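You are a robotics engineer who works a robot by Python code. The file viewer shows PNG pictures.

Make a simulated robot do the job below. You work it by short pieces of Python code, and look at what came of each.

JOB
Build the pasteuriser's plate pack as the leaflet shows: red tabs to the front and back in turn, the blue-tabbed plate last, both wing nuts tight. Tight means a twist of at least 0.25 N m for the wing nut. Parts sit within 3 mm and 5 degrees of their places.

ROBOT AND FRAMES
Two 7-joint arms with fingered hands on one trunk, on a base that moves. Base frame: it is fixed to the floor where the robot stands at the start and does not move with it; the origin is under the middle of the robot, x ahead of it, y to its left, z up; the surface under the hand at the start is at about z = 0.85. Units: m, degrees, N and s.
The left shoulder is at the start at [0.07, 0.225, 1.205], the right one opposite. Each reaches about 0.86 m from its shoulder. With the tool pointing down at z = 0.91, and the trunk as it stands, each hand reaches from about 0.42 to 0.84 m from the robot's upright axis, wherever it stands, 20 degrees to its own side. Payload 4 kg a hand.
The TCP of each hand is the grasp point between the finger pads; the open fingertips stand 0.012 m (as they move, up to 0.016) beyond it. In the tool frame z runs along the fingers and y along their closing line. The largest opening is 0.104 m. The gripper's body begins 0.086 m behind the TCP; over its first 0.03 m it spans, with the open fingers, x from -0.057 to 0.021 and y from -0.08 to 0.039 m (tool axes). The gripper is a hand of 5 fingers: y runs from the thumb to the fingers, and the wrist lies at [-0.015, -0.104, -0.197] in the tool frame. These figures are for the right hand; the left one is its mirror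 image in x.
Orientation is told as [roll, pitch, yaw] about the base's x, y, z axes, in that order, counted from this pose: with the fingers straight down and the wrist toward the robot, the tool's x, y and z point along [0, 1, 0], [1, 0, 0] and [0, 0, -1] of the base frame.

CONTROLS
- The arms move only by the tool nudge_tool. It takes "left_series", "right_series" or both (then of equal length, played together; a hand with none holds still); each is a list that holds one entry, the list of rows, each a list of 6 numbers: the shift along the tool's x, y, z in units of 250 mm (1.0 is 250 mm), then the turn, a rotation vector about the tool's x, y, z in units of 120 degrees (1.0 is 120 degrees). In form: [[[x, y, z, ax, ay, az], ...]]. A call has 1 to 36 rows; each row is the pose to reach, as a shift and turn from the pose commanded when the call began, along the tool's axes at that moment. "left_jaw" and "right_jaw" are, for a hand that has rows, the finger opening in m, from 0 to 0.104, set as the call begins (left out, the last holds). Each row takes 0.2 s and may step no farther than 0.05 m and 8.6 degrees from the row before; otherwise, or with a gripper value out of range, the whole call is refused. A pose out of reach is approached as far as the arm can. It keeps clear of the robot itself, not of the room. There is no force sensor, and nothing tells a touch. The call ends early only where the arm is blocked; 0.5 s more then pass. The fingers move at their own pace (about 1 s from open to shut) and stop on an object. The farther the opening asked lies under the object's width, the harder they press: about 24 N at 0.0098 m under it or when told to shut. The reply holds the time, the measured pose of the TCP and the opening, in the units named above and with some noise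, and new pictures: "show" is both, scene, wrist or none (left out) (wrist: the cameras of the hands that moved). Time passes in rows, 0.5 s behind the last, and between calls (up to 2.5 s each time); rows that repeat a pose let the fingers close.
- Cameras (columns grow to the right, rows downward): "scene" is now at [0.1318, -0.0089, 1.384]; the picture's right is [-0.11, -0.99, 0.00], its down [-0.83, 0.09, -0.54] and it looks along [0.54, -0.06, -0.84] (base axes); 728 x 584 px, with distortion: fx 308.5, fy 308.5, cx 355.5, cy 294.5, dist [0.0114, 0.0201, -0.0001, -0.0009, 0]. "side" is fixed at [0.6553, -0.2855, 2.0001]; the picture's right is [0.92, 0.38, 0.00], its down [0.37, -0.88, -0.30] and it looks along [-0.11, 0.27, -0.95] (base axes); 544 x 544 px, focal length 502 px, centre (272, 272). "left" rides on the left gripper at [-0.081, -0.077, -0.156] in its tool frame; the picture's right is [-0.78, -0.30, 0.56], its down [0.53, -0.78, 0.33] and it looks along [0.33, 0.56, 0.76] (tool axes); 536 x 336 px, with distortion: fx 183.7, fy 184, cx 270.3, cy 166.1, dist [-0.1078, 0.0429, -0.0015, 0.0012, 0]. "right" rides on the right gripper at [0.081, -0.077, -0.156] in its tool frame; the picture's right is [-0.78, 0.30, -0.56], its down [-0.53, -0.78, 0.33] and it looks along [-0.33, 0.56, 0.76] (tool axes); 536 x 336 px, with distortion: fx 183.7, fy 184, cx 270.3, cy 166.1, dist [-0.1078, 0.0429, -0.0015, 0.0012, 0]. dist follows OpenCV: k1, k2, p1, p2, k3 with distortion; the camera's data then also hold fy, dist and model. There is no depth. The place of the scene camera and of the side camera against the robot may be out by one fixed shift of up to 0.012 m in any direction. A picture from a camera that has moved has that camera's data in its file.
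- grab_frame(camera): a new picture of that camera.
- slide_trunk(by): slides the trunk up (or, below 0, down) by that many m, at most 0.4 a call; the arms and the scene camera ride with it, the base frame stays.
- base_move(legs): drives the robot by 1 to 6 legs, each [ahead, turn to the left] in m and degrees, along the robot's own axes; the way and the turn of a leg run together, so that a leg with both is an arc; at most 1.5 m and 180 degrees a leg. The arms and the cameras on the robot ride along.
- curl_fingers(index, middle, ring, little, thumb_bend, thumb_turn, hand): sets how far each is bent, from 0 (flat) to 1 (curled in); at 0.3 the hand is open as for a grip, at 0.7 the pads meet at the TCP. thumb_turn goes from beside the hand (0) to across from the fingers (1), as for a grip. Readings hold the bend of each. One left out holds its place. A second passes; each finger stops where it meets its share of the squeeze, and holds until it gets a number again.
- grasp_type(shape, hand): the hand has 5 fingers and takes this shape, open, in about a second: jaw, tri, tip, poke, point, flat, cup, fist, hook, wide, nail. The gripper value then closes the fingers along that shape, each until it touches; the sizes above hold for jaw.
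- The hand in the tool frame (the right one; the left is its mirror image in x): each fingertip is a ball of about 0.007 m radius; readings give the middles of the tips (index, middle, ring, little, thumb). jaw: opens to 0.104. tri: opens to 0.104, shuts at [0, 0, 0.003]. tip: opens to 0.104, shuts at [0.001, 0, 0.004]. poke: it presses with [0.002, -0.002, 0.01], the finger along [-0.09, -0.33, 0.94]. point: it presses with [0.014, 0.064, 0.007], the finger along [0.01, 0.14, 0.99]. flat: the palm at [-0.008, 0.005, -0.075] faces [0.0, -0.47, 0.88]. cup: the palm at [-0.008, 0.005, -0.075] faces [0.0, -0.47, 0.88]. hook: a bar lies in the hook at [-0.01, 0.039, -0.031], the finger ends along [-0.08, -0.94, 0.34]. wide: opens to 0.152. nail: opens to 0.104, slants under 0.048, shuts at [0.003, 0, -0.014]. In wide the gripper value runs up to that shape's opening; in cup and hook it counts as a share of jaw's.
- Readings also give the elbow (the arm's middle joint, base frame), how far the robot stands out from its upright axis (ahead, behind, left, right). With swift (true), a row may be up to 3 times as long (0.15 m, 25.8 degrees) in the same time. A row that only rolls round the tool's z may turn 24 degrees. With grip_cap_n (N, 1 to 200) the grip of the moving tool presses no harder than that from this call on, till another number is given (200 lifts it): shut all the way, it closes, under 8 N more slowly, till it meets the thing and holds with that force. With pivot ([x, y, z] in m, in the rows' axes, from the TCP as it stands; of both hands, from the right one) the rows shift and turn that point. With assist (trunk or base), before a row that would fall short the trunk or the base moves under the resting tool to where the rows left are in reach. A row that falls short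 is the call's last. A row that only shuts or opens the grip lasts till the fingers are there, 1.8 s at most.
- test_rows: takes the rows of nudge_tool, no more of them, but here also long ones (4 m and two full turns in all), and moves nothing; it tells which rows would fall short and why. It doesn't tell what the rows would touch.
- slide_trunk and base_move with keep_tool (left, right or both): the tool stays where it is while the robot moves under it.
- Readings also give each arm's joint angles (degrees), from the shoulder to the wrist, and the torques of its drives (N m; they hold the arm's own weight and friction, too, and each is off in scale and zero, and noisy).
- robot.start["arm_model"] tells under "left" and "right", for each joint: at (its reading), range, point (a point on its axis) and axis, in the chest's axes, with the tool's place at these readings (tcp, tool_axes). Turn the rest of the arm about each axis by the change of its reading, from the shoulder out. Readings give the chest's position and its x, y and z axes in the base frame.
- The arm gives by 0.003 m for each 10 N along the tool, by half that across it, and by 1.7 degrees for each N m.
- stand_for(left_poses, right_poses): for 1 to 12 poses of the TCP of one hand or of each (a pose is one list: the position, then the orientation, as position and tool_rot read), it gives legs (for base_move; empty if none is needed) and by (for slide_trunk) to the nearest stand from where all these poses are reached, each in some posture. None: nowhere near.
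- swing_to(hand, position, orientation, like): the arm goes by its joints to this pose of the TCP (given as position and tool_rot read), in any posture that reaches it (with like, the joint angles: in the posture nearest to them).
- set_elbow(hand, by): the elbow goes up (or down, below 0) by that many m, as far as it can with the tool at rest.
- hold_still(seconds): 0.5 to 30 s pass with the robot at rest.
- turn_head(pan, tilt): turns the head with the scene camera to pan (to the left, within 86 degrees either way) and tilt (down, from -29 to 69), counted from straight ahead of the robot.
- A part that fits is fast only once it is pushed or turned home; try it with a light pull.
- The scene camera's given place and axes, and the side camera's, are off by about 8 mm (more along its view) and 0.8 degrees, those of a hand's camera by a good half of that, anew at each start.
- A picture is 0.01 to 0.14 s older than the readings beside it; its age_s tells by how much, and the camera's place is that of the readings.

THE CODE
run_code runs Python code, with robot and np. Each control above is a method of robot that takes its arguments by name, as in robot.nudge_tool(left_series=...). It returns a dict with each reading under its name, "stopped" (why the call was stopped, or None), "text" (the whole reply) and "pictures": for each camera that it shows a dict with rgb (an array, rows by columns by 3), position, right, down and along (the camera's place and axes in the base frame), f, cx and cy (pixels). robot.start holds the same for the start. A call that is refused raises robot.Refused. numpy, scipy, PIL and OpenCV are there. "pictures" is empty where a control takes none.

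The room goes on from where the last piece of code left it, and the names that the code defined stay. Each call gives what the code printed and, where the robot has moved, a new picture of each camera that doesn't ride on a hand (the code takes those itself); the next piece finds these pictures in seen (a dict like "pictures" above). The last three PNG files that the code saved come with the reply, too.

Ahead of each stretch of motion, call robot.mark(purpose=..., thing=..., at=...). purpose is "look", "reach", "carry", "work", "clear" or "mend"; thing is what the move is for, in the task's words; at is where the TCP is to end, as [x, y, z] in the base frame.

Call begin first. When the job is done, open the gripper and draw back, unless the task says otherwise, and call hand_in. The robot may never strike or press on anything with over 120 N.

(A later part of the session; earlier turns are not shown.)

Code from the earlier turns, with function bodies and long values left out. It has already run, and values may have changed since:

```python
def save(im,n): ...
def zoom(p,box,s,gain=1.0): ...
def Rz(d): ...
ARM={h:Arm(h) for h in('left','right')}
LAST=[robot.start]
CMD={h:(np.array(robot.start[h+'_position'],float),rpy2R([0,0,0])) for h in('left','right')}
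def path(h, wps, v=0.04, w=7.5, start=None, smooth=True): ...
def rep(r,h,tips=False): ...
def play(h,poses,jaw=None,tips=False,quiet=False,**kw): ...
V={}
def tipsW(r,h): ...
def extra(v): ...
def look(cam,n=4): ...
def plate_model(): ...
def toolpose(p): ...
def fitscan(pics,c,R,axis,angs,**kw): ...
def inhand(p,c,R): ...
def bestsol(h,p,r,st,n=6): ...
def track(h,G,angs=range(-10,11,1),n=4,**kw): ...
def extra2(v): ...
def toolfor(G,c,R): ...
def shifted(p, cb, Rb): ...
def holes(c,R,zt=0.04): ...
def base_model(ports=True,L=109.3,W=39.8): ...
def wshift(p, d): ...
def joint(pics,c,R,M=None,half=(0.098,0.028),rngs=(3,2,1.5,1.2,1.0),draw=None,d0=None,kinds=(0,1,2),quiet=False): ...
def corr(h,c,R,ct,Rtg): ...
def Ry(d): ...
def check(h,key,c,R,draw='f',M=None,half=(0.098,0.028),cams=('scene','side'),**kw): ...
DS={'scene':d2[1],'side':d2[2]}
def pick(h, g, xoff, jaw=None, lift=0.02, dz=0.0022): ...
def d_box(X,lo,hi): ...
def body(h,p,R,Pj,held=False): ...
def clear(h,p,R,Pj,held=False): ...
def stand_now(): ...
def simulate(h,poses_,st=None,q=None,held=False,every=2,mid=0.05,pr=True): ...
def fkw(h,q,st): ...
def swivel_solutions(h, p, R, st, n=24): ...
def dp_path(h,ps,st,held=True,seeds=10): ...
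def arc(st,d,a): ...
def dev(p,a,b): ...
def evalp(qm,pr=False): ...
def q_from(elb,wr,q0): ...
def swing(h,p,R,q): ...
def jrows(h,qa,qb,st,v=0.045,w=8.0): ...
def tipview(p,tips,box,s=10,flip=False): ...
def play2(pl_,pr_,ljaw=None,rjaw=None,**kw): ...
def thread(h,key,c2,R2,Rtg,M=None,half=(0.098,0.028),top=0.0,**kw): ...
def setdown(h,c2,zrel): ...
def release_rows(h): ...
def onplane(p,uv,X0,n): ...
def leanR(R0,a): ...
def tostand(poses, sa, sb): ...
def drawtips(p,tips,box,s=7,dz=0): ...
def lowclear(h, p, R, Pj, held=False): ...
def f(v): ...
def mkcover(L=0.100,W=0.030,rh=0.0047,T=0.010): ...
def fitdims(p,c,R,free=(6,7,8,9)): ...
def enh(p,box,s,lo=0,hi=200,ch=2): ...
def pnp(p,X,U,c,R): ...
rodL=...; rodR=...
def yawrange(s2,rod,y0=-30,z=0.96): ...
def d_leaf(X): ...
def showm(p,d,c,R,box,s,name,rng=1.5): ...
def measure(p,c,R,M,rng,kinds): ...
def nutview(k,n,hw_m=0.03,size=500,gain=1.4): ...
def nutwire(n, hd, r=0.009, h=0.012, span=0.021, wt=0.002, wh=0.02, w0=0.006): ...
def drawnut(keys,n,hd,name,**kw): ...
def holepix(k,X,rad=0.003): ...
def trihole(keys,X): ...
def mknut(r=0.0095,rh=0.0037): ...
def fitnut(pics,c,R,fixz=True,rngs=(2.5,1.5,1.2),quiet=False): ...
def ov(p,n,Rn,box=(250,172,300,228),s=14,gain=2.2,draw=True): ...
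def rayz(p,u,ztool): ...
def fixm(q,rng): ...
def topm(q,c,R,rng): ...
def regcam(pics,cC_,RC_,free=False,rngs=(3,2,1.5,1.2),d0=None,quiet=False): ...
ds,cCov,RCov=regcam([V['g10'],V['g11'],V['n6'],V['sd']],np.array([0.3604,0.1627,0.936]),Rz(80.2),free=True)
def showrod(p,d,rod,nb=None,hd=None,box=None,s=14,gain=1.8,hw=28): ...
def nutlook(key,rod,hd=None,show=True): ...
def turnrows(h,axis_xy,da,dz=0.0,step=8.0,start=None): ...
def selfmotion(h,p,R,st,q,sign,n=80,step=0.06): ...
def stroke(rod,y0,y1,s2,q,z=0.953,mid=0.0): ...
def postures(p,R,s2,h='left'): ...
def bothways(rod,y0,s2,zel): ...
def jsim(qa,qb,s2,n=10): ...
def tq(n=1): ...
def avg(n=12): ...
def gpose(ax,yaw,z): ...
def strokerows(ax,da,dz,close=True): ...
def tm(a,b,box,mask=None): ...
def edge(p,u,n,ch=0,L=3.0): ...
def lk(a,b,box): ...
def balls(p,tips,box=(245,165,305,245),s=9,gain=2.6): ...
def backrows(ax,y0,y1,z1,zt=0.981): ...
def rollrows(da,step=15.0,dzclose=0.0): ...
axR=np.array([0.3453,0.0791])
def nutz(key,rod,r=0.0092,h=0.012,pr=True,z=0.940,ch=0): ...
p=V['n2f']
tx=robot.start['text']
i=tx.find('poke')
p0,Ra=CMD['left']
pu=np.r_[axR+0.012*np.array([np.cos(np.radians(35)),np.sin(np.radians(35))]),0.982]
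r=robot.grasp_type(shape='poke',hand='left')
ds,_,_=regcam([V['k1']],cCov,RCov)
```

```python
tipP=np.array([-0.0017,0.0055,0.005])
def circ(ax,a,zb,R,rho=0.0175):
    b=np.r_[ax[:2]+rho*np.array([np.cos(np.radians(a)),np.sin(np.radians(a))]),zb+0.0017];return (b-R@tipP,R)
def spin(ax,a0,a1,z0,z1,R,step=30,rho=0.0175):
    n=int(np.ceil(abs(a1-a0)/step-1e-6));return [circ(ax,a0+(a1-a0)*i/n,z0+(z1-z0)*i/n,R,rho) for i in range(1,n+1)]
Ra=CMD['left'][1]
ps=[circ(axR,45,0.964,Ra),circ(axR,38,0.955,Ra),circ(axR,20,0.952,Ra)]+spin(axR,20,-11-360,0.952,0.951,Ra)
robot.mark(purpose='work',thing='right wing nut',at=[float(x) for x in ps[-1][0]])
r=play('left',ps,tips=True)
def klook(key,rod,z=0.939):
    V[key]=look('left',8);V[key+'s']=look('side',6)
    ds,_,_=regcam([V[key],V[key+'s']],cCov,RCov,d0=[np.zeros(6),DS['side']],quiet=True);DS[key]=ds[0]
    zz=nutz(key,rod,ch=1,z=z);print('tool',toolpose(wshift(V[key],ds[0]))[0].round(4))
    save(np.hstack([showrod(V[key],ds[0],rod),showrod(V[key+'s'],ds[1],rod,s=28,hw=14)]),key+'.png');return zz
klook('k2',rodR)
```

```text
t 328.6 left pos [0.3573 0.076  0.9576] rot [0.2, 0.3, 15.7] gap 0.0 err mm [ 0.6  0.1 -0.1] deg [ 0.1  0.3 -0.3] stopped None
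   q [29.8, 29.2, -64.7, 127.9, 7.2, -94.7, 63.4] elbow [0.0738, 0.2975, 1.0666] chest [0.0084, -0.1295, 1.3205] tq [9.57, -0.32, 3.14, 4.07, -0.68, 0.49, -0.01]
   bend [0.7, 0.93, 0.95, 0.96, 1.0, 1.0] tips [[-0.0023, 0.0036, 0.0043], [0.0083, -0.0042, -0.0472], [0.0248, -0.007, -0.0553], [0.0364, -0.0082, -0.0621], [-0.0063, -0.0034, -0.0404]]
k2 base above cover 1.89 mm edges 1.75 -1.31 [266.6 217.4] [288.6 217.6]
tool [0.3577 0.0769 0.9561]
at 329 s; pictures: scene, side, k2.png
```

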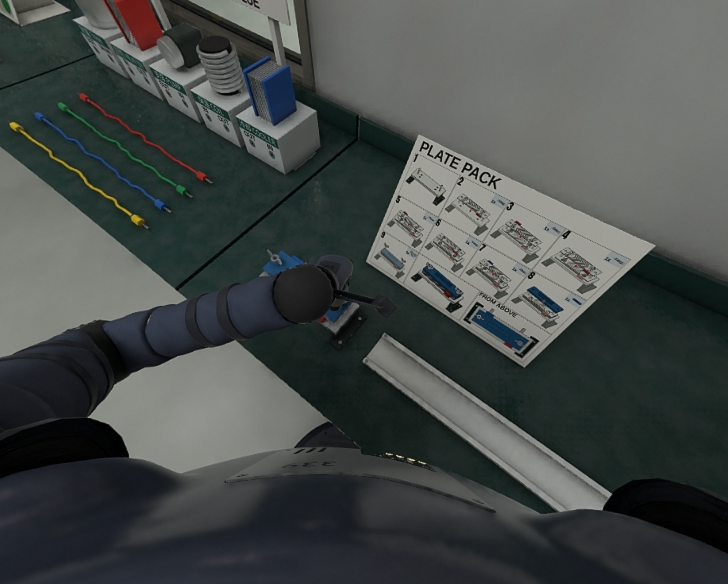

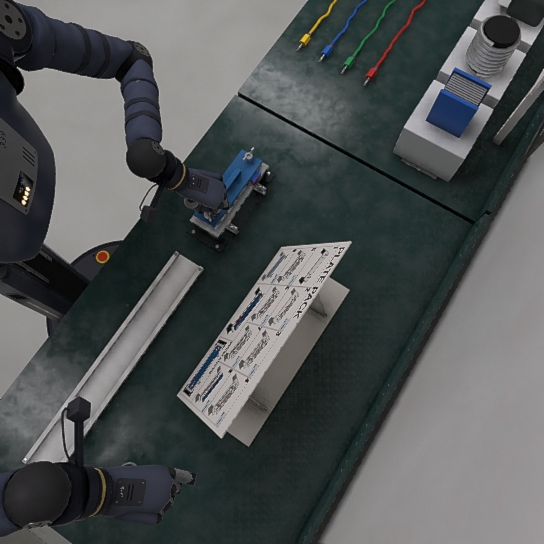

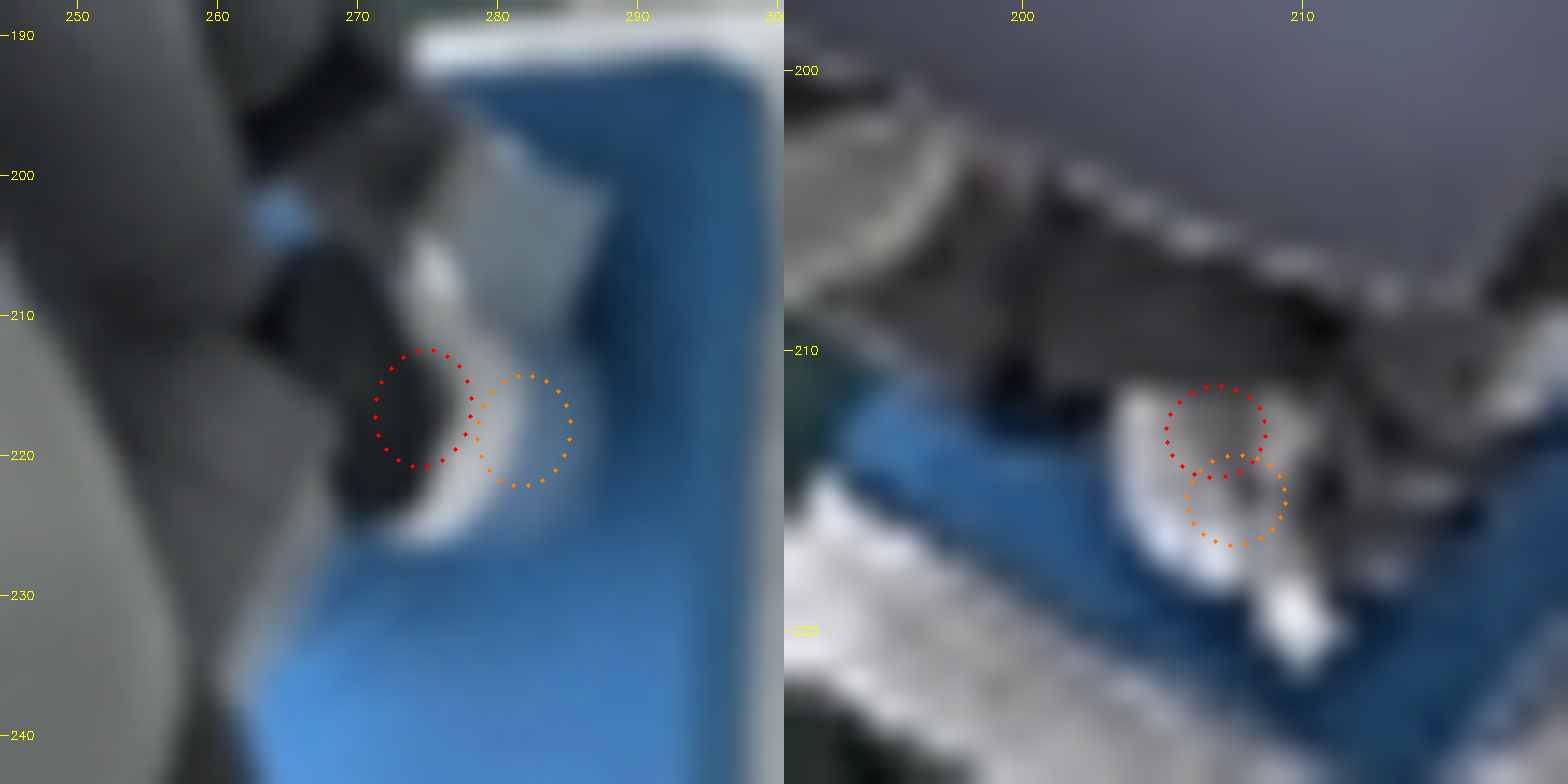

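```python
tipP=np.array([-0.0023,0.0036,0.0043])
Ra=CMD['left'][1]
ps=spin(axR,-11,-11-270,0.951,0.950,Ra)
robot.mark(purpose='work',thing='right wing nut',at=[float(x) for x in ps[-1][0]])
r=play('left',ps,tips=True)
klook('k3',rodR)
```

```text
t 330.9 left pos [0.3429 0.0972 0.9555] rot [0.2, 0.4, 15.7] gap 0.0 err mm [-1.6 -0.3 -0.5] deg [ 0.1  0.4 -0.3] stopped None
   q [28.5, 34.4, -63.6, 130.7, 8.6, -92.3, 63.4] elbow [0.0517, 0.3182, 1.0768] chest [0.0075, -0.1311, 1.3206] tq [9.79, 0.77, 3.93, 3.55, -0.93, 0.69, 0.02]
   bend [0.71, 0.93, 0.95, 0.96, 1.0, 1.0] tips [[-0.0026, -0.0024, 0.0015], [0.0083, -0.0042, -0.0472], [0.0248, -0.007, -0.0553], [0.0364, -0.0082, -0.0621], [-0.0053, -0.0039, -0.0413]]
k3 base above cover 2.77 mm edges 0.36 -0.35 [281.8 198.1] [304.4 198.9]
tool [0.3431 0.0971 0.9552]
at 331 s; pictures: scene, side, k3.png
```

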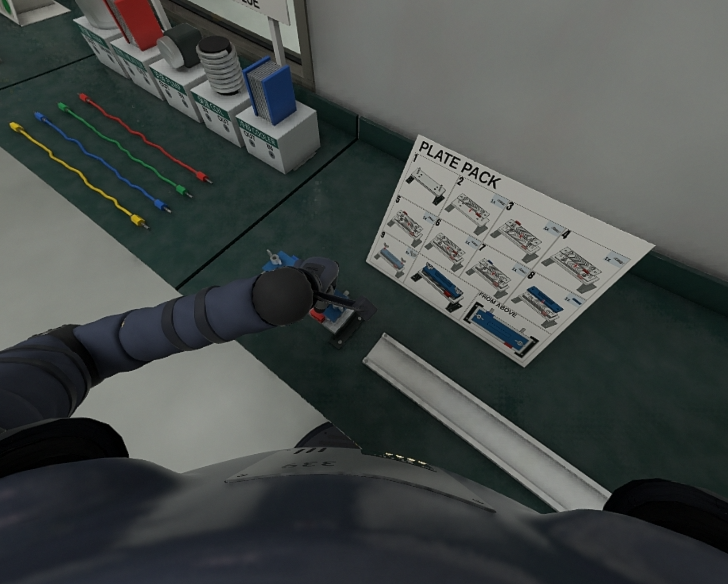

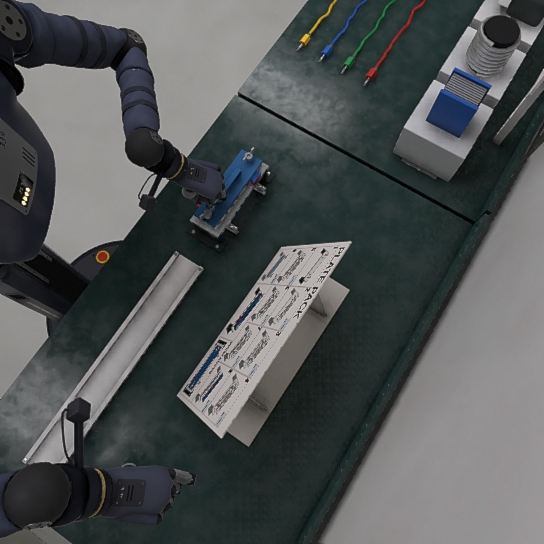

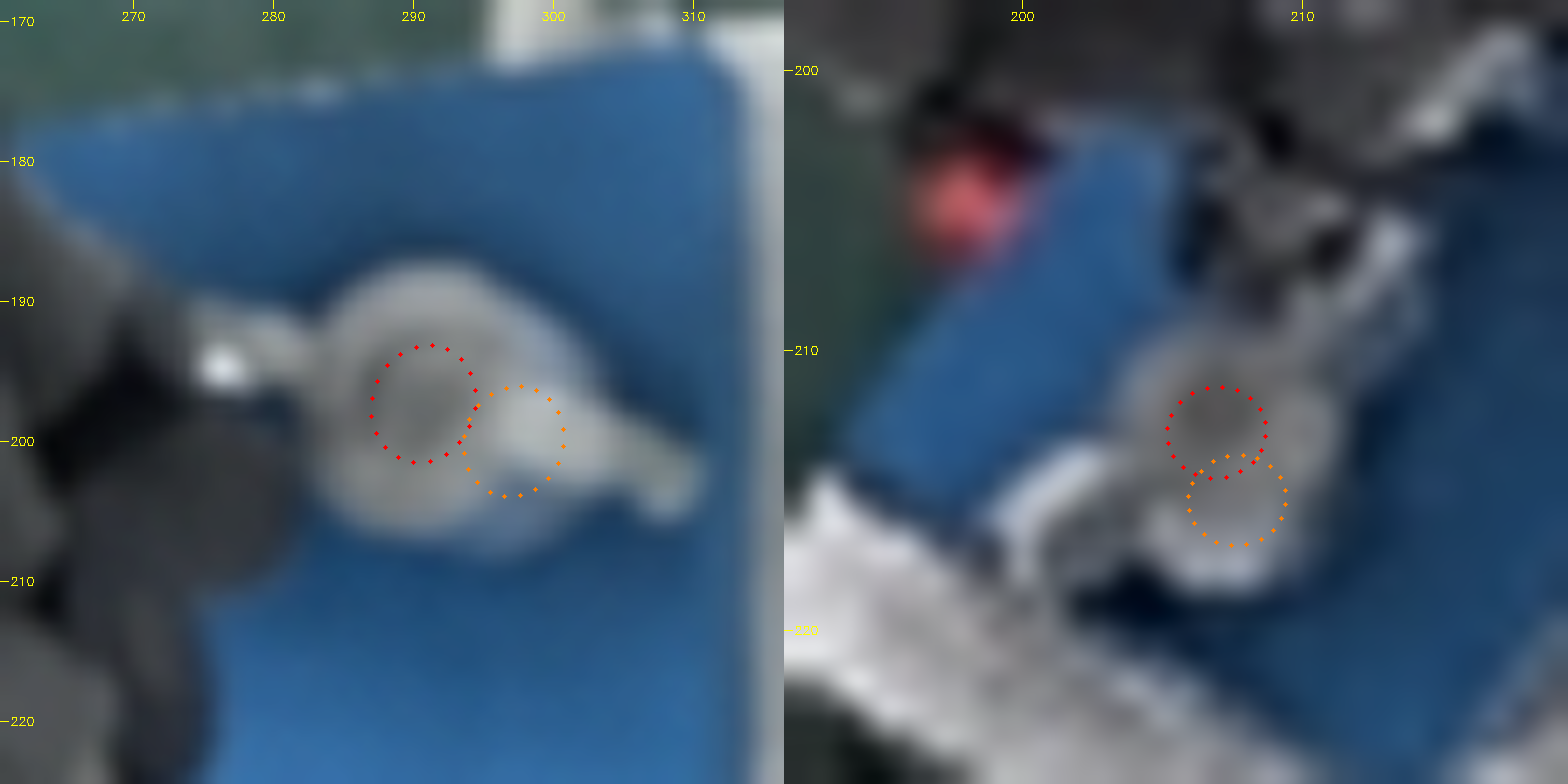

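```python
ps=spin(axR,79,79-135,0.950,0.9495,Ra,step=27)
robot.mark(purpose='work',thing='right wing nut',at=[float(x) for x in ps[-1][0]])
r=play('left',ps,tips=True)
klook('k4',rodR,z=0.9375)
```

```text
t 332.4 left pos [0.3525 0.0682 0.9558] rot [0.3, 0.0, 16.1] gap 0.0 err mm [1.5 2.4 0.3] deg [0.3 0.1 0.1] stopped None
   q [29.0, 28.3, -65.8, 128.6, 5.2, -96.1, 64.0] elbow [0.0744, 0.2936, 1.0631] chest [0.0088, -0.129, 1.3196] tq [8.11, -2.73, 1.19, 5.36, 0.43, 1.11, 0.07]
   bend [0.65, 0.93, 0.95, 0.96, 1.0, 1.0] tips [[-0.0011, 0.0092, 0.0044], [0.0083, -0.0042, -0.0472], [0.0248, -0.007, -0.0553], [0.0364, -0.0082, -0.0621], [-0.0063, -0.0028, -0.0413]]
k4 base above cover 3.29 mm edges 0.26 -0.26 [258.8 212.8] [280.2 212.7]
tool [0.3517 0.0689 0.9551]
at 332 s; pictures: scene, side, k4.png
```

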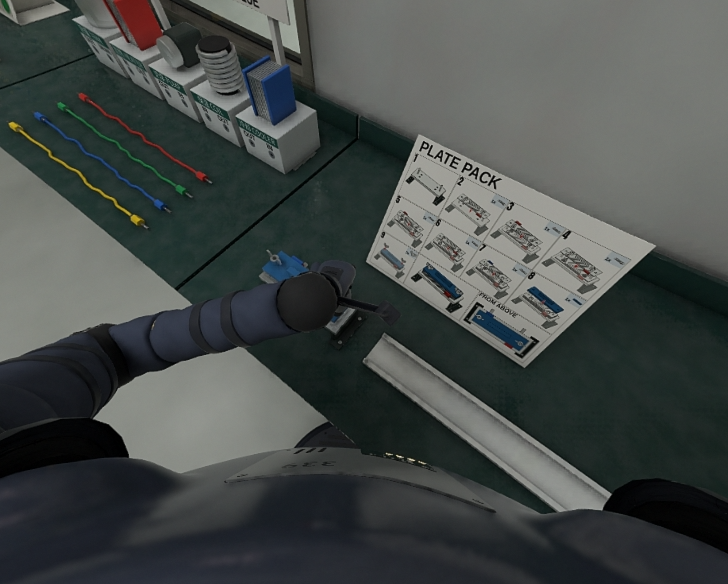

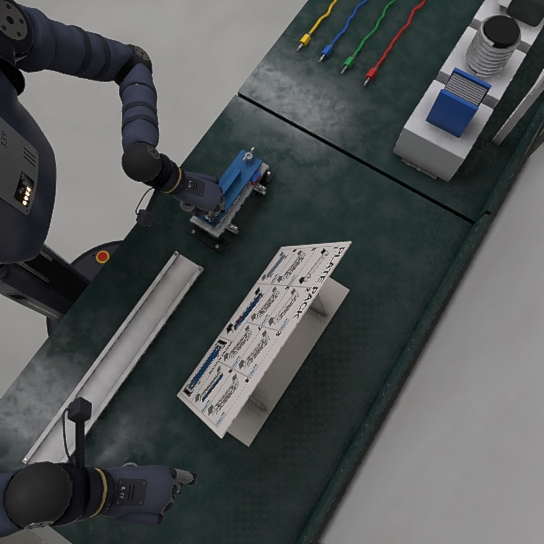

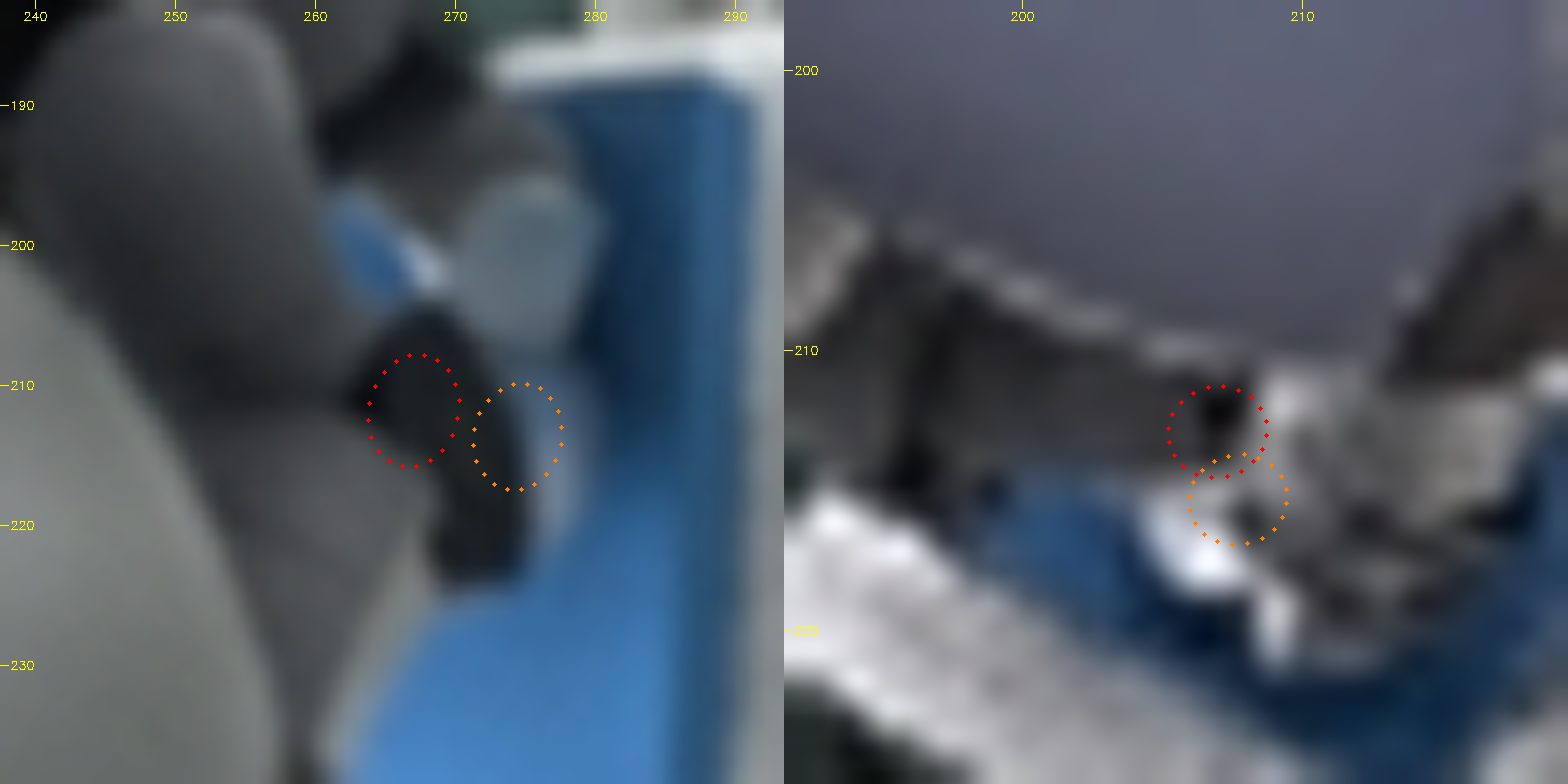

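```python
def jac(r):
    st=stand_now();q=np.radians(r['left_joint angles']);t,Rt_,P,A=ARM['left'].fk(q);Rc=Rz(st[2]);c=np.array([st[0],st[1],st[3]])
    return Rc@t+c,Rc@Rt_,P@Rc.T+c,A@Rc.T
def force(r,t0,tip,sig=np.array([.6,.6,.5,.4,.12,.12,.08])):
    t,Rt_,P,A=jac(r);x=t+Rt_@np.array(tip);J=np.cross(A,x-P);d=np.array(r['left_joint torques'])-t0
    F=np.linalg.lstsq(J/sig[:,None],d/sig,rcond=None)[0];return F,(d-J@F).round(2)
T0=np.mean([[9.57,-0.32,3.14,4.07,-0.68,0.49,-0.01],[9.8,-0.33,3.04,3.97,-0.69,0.41,-0.09],[9.33,-0.43,3.01,3.77,-0.71,0.32,-0.07],[10.47,-0.32,3.06,4.03,-0.68,0.32,-0.09]],0)
r=LAST[0];F,res=force(r,T0,r['left_fingertips'][0]);print('force by the finger',F.round(1),res)
pt,Rt=toolpose(wshift(V['k4'],DS['k4']));b=pt+Rt@np.array(r['left_fingertips'][0]);d=b-rodR;print('ball',(d*1000).round(1),np.degrees(np.arctan2(d[1],d[0])),'twist',np.cross(d,F)[2])
t,Rt_,P,A=jac(r);print(A.round(2))
s=V['k4s'];save(np.hstack([zoom(V[k],(192,198,222,228),17,1.8) for k in('n2ns','k2s','k4s')]),'z.png')
```

```text
force by the finger [-1.9 -5.7 -0.4] [-0.11  0.08 -0.12  0.05 -0.02 -0.    0.03]
ball [15.1 -8.2 43.7] -28.67277387010001 twist -0.10118179255100845
[[ 0.39 -0.92 -0.  ]
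 [ 0.81  0.34  0.48]
 [-0.21 -0.6   0.77]
 [-0.51 -0.6  -0.61]
 [-0.52  0.78 -0.34]
 [-0.57 -0.61 -0.55]
 [-0.58 -0.17  0.8 ]]
at 332 s; pictures: z.png
```

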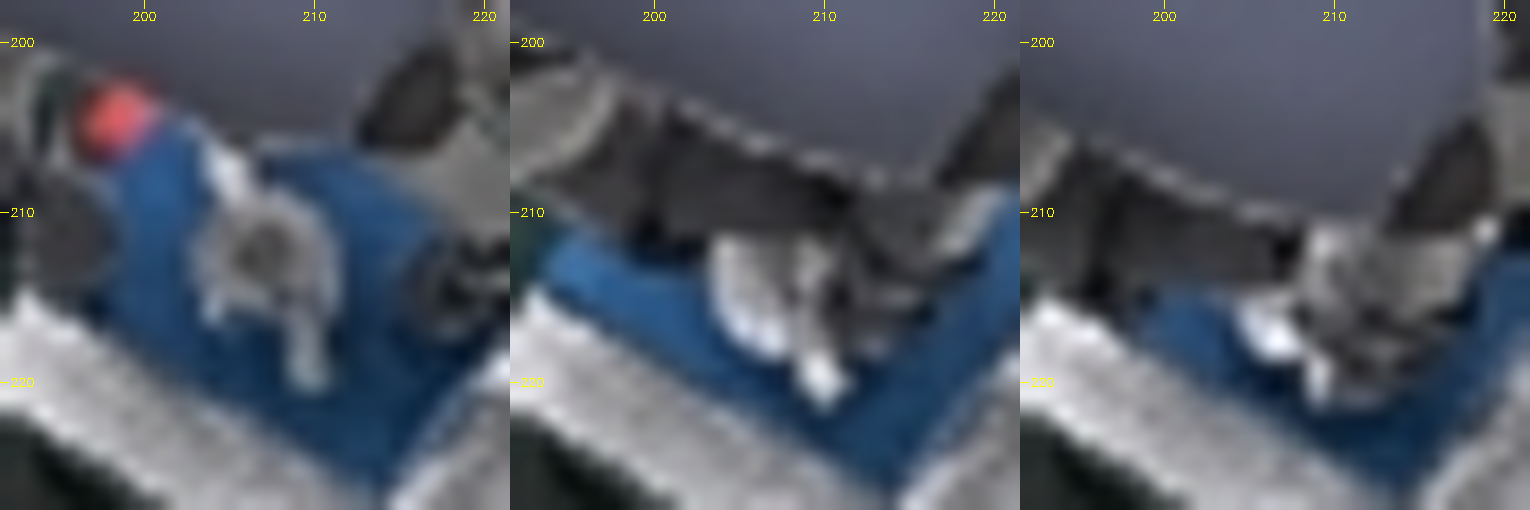

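```python
axL=rodL[:2]+[-0.0005,0.0005]
a=circ(axR,-20,0.956,Ra);b=circ(axR,-5,0.980,Ra);c=circ(axL,-27,0.982,Ra);d=circ(axL,-27,0.972,Ra)
ps=[a,b]+path('left',[(c[0],Ra)],v=0.045,start=b)+[d]
robot.mark(purpose='reach',thing='left wing nut',at=[float(x) for x in circ(axL,-35,0.954,Ra)[0]])
r=play('left',ps,tips=True)
TL0=np.array(r['left_joint torques'])
klook('k5',rodL,z=0.941)
save(zoom(V['k5'],(200,130,360,290),6,1.6),'z.png')
```

```text
t 334.3 left pos [0.3868 0.239  0.9781] rot [0.3, 0.2, 15.7] gap 0.0 err mm [ 1.4 -1.   0.1] deg [ 0.2  0.3 -0.3] stopped None
   q [32.3, 49.5, -49.3, 121.0, 28.9, -74.9, 49.9] elbow [0.0129, 0.3775, 1.1375] chest [0.0082, -0.1296, 1.3206] tq [10.71, 3.54, 4.75, 3.11, -0.61, 0.44, 0.0]
   bend [0.71, 0.93, 0.95, 0.96, 1.0, 1.0] tips [[-0.0024, 0.0, 0.0026], [0.0083, -0.0042, -0.0472], [0.0248, -0.007, -0.0553], [0.0364, -0.0082, -0.0621], [-0.0063, -0.0028, -0.0413]]
k5 base above cover 10.15 mm edges -0.13 0.14 [268.8 218.8] [289.2 219. ]
tool [0.3849 0.2369 0.9789]
at 334 s; pictures: scene, side, k5.png, z.png
```

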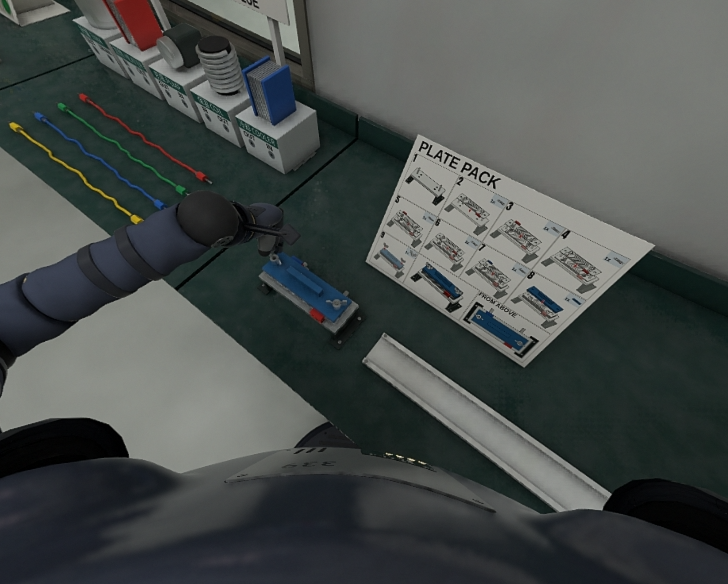

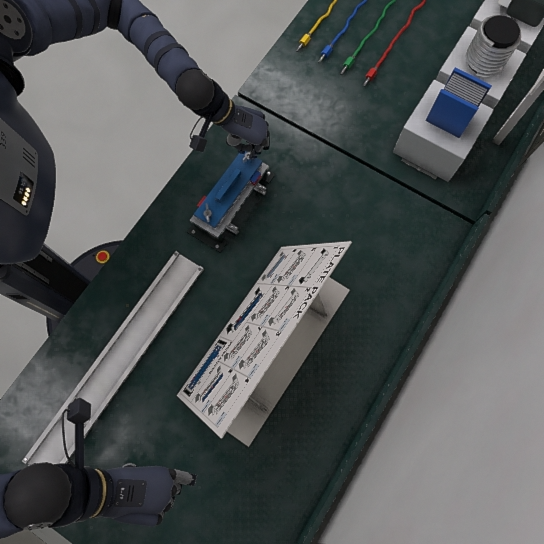

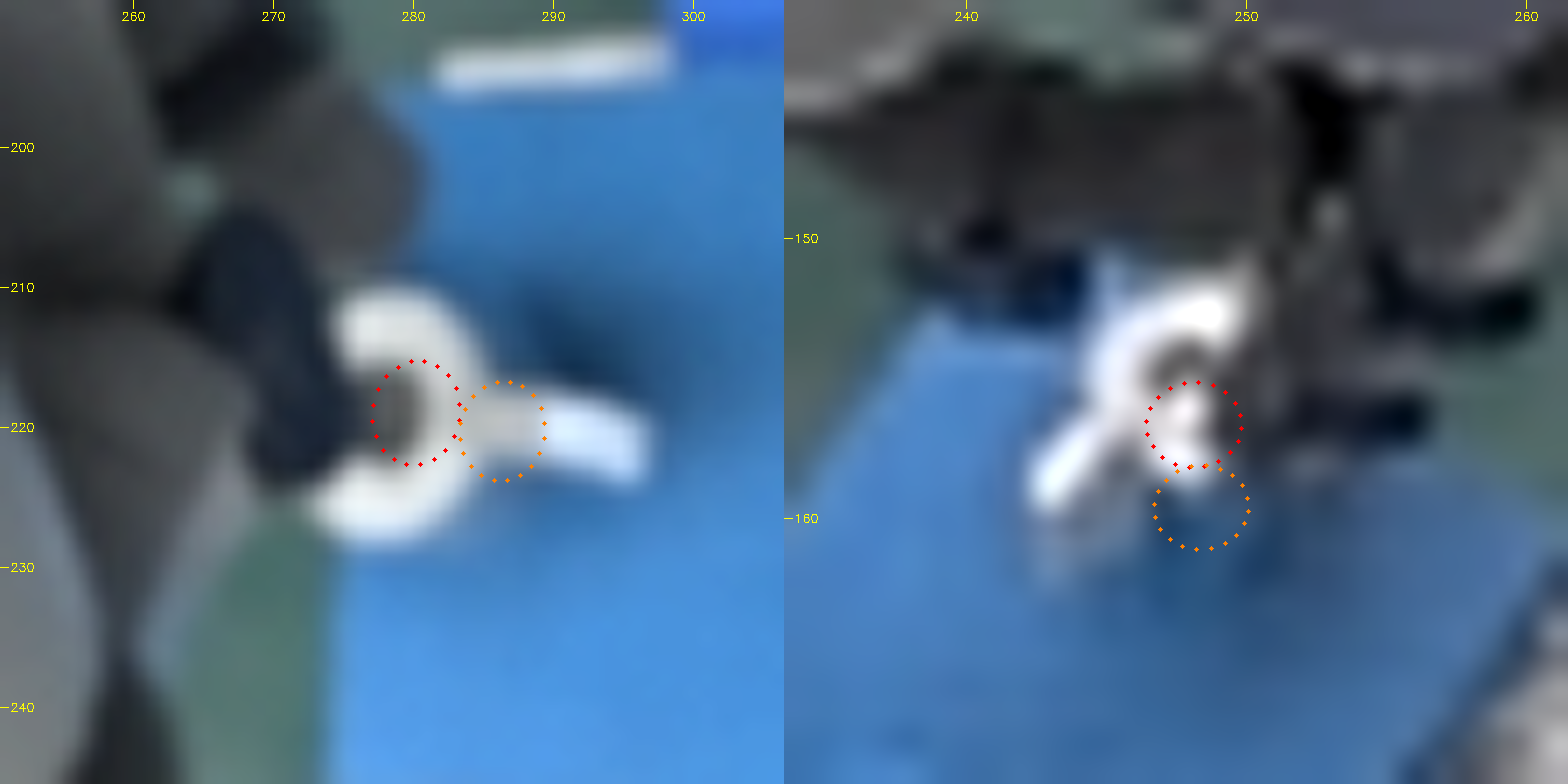

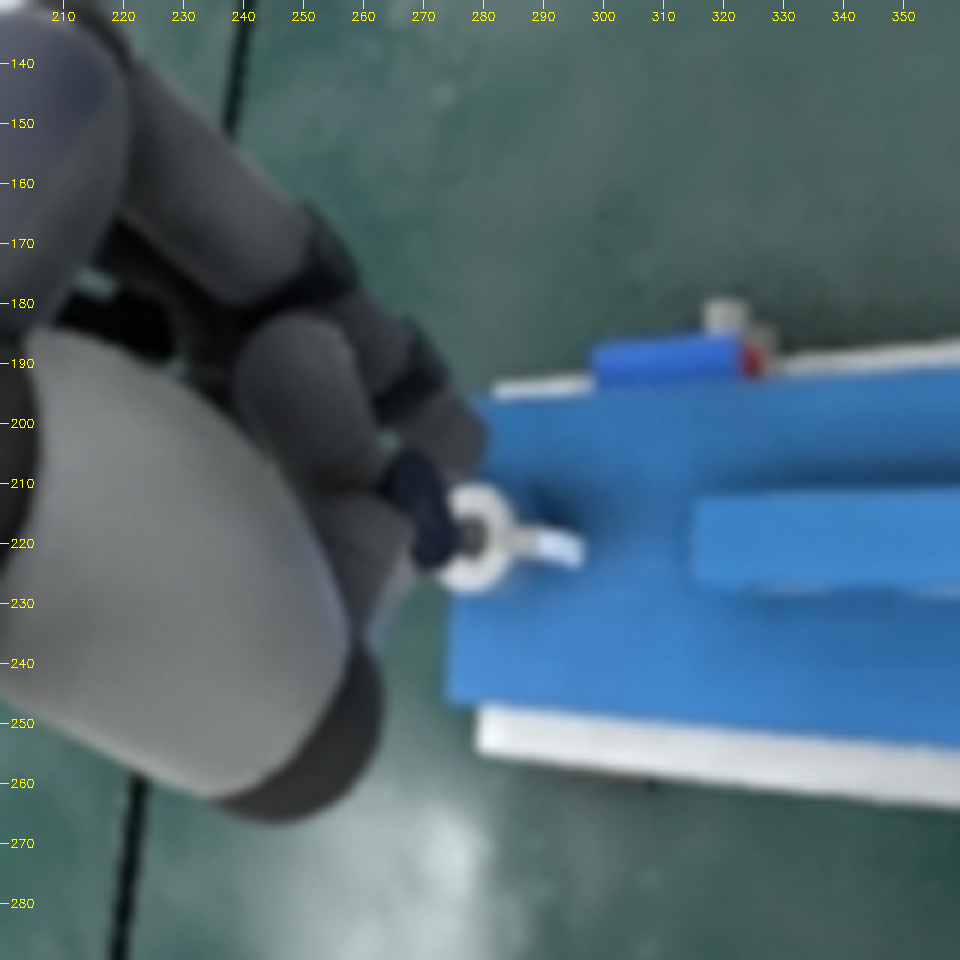

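```python
tipP=np.array([-0.0024,0.002,0.0035]);axL=np.array([0.3740,0.2470])
ps=[circ(axL,-27,0.962,Ra),circ(axL,-33,0.9545,Ra)]+spin(axL,-33,-731,0.9535,0.9515,Ra)
robot.mark(purpose='work',thing='left wing nut',at=[float(x) for x in ps[-1][0]])
r=play('left',ps,tips=True)
klook('k6',rodL,z=0.939)
```

```text
t 340.0 left pos [0.3886 0.2473 0.9574] rot [0.3, 0.1, 16.2] gap 0.0 err mm [0.  1.9 0.7] deg [0.3 0.2 0.2] stopped None
   q [30.7, 49.3, -50.0, 118.0, 27.0, -71.6, 49.7] elbow [0.009, 0.3734, 1.1295] chest [0.0075, -0.1297, 1.3197] tq [10.76, 2.84, 4.14, 4.45, -0.02, 0.77, 0.05]
   bend [0.7, 0.93, 0.95, 0.96, 1.0, 1.0] tips [[-0.0021, 0.0005, 0.0026], [0.0083, -0.0042, -0.0472], [0.0248, -0.007, -0.0553], [0.0364, -0.0082, -0.0621], [-0.0063, -0.0028, -0.0413]]
k6 base above cover 3.31 mm edges 0.66 -0.65 [268.  218.8] [290.2 219.1]
tool [0.3879 0.2458 0.9576]
at 340 s; pictures: scene, side, k6.png
```

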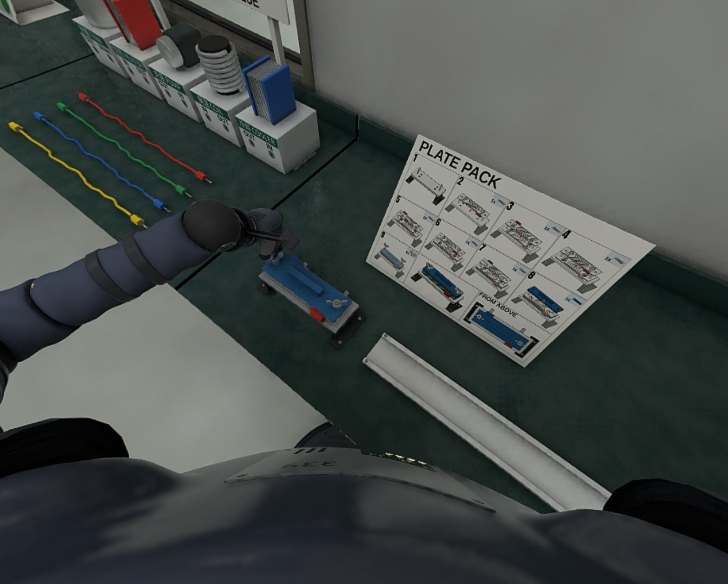

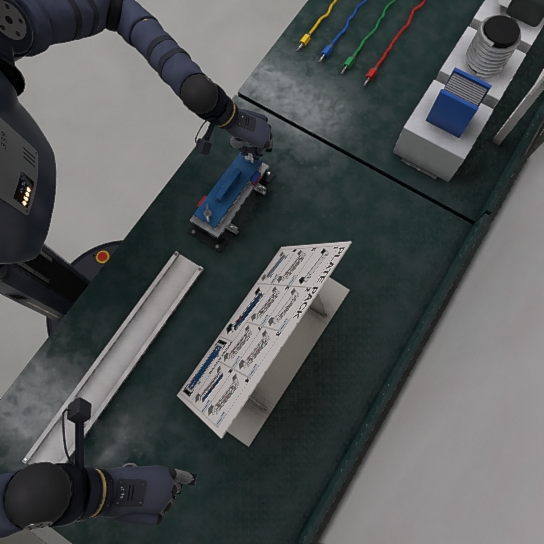

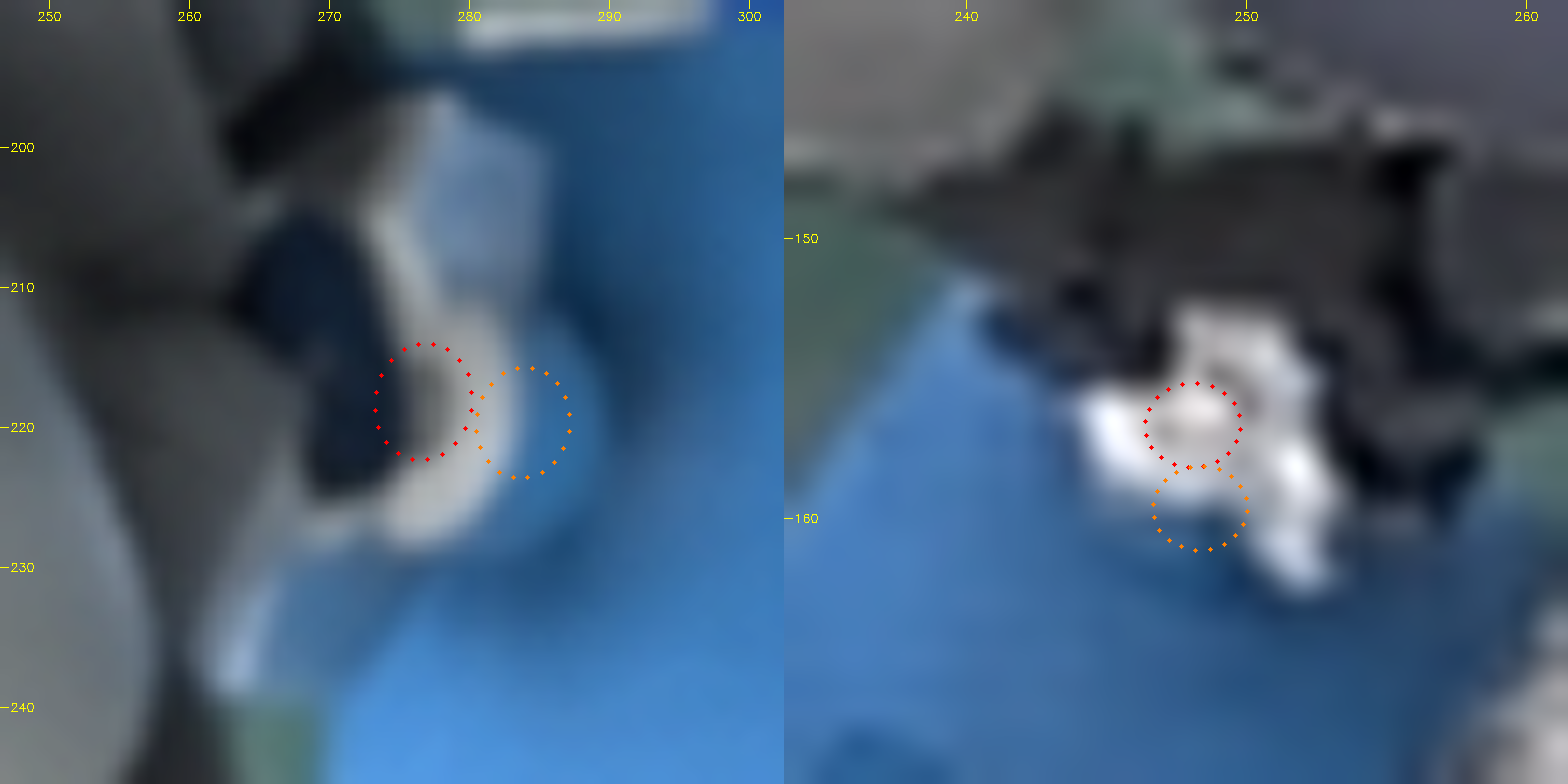

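```python
ps=spin(axL,-731,-1495,0.9515,0.9495,Ra)
robot.mark(purpose='work',thing='left wing nut',at=[float(x) for x in ps[-1][0]])
r=play('left',ps,tips=True)
F,res=force(r,TL0,r['left_fingertips'][0]);print('force by the finger',F.round(1),res)
klook('k7',rodL,z=0.937)
```

```text
t 345.7 left pos [0.3815 0.2357 0.9549] rot [0.2, 0.1, 16.2] gap 0.0 err mm [0.  1.3 0.2] deg [0.2 0.2 0.2] stopped None
   q [29.5, 48.8, -50.4, 119.8, 25.1, -72.7, 51.2] elbow [0.0077, 0.3717, 1.1269] chest [0.0076, -0.1297, 1.3202] tq [10.38, 3.23, 4.05, 3.8, 0.0, 0.68, -0.08]
   bend [0.66, 0.93, 0.95, 0.96, 1.0, 1.0] tips [[-0.0013, 0.007, 0.0053], [0.0083, -0.0042, -0.0472], [0.0248, -0.007, -0.0553], [0.0364, -0.0082, -0.0621], [-0.0063, -0.0028, -0.0413]]
force by the finger [-1.1 -2.3  0.2] [ 0.31  0.63  0.03 -0.16  0.08  0.09 -0.12]
k7 base above cover 3.66 mm edges 1.53 -1.81 [255.8 214.9] [277.6 214.7]
tool [0.3828 0.235  0.9521]
at 346 s; pictures: scene, side, k7.png
```

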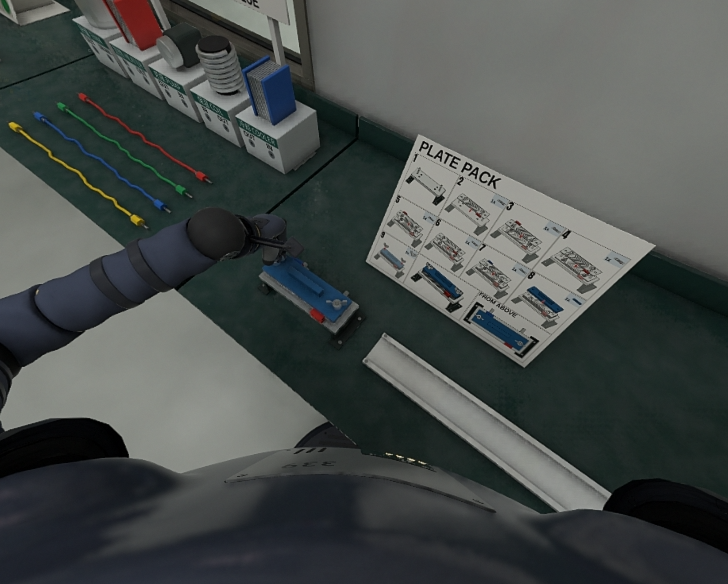

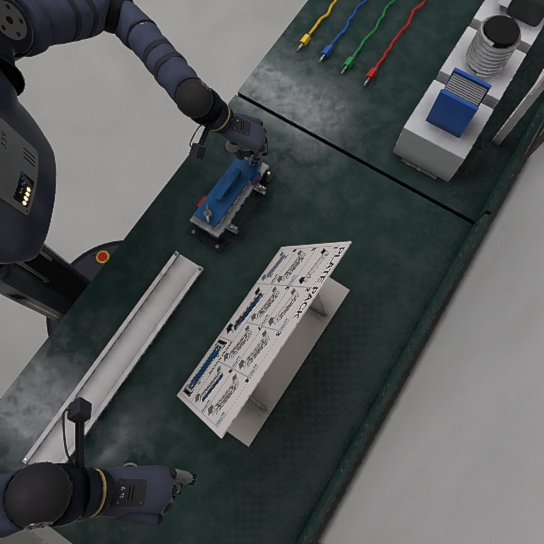

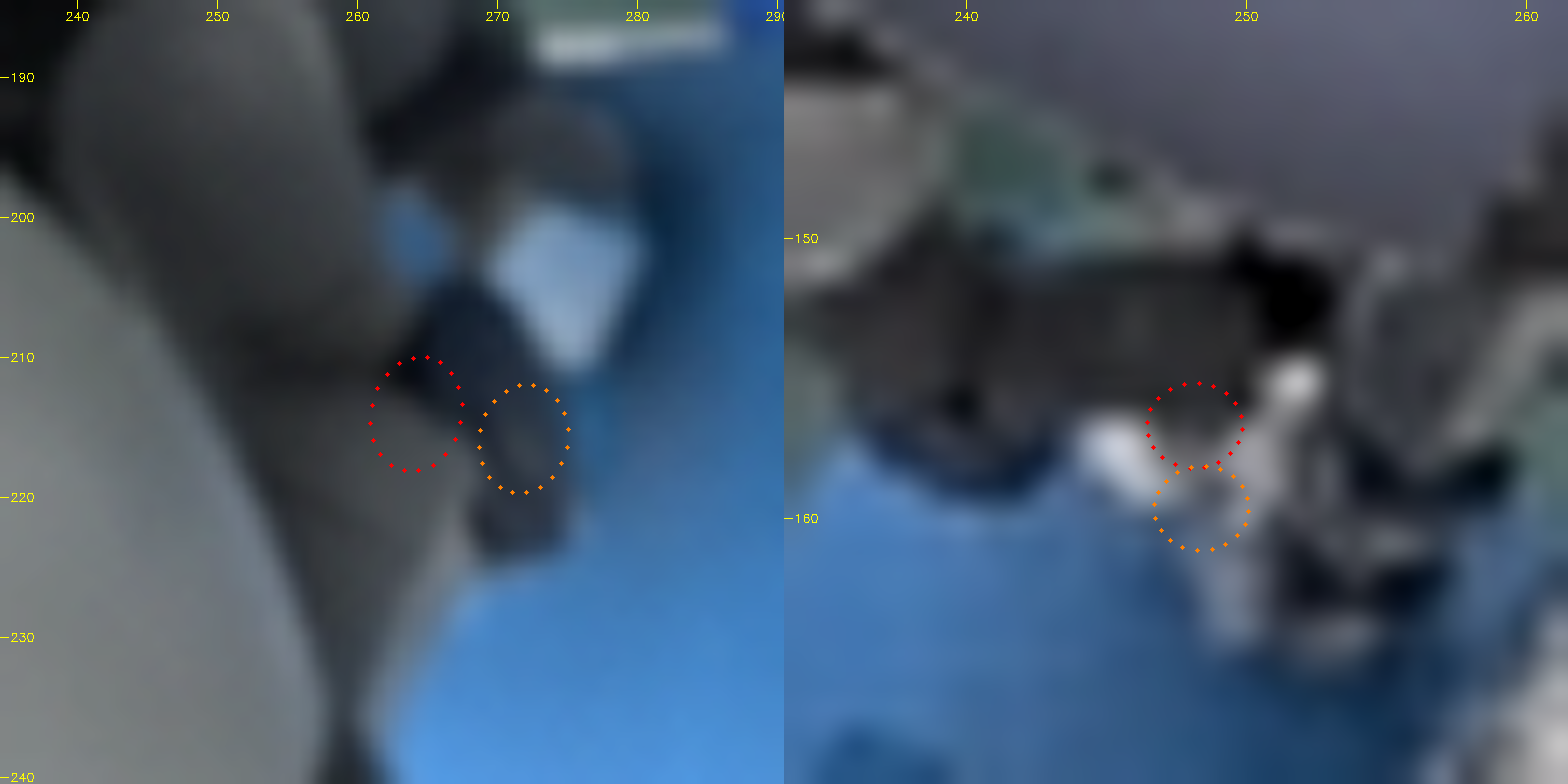

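```python
ps=spin(axL,-1495,-1552,0.9495,0.9495,Ra,step=20)
robot.mark(purpose='work',thing='left wing nut',at=[float(x) for x in ps[-1][0]])
r=play('left',ps,tips=True)
def twist(r,t0,key,rod):
    F,res=force(r,t0,r['left_fingertips'][0]);pt,Rt=toolpose(wshift(V[key],DS[key]));b=pt+Rt@np.array(r['left_fingertips'][0]);d=b-rod
    print('force',F.round(1),res,'ball xy',(d[:2]*1000).round(1),'z',b[2].round(4),'heading %.0f'%np.degrees(np.arctan2(d[1],d[0])),'twist %.3f'%np.cross(d,F)[2])
klook('k8',rodL,z=0.937);twist(r,TL0,'k8',rodL)
```

```text
t 346.8 left pos [0.3682 0.2315 0.9551] rot [0.1, 0.0, 15.9] gap 0.0 err mm [ 3.3 -1.   0.4] deg [ 0.1  0.  -0.1] stopped None
   q [28.5, 51.3, -51.3, 122.7, 24.5, -72.0, 53.3] elbow [-0.0036, 0.3812, 1.134] chest [0.0112, -0.1296, 1.3208] tq [7.77, 6.74, 3.16, 3.44, 0.23, -0.72, -0.18]
   bend [0.67, 0.93, 0.95, 0.96, 1.0, 1.0] tips [[-0.0018, 0.0067, 0.0054], [0.0083, -0.0042, -0.0472], [0.0248, -0.007, -0.0553], [0.0364, -0.0082, -0.0621], [-0.0063, -0.0028, -0.0413]]
k8 base above cover 3.81 mm edges -0.48 0.49 [252.1 202.8] [273.  202.5]
tool [0.3691 0.2305 0.9528]
force [-8.3  0.3  0.9] [-0.51  1.53  0.04  0.06  0.03  0.14  0.  ] ball xy [  1.6 -15.5] z 0.9474 heading -84 twist -0.129
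at 347 s; pictures: scene, side, k8.png
```

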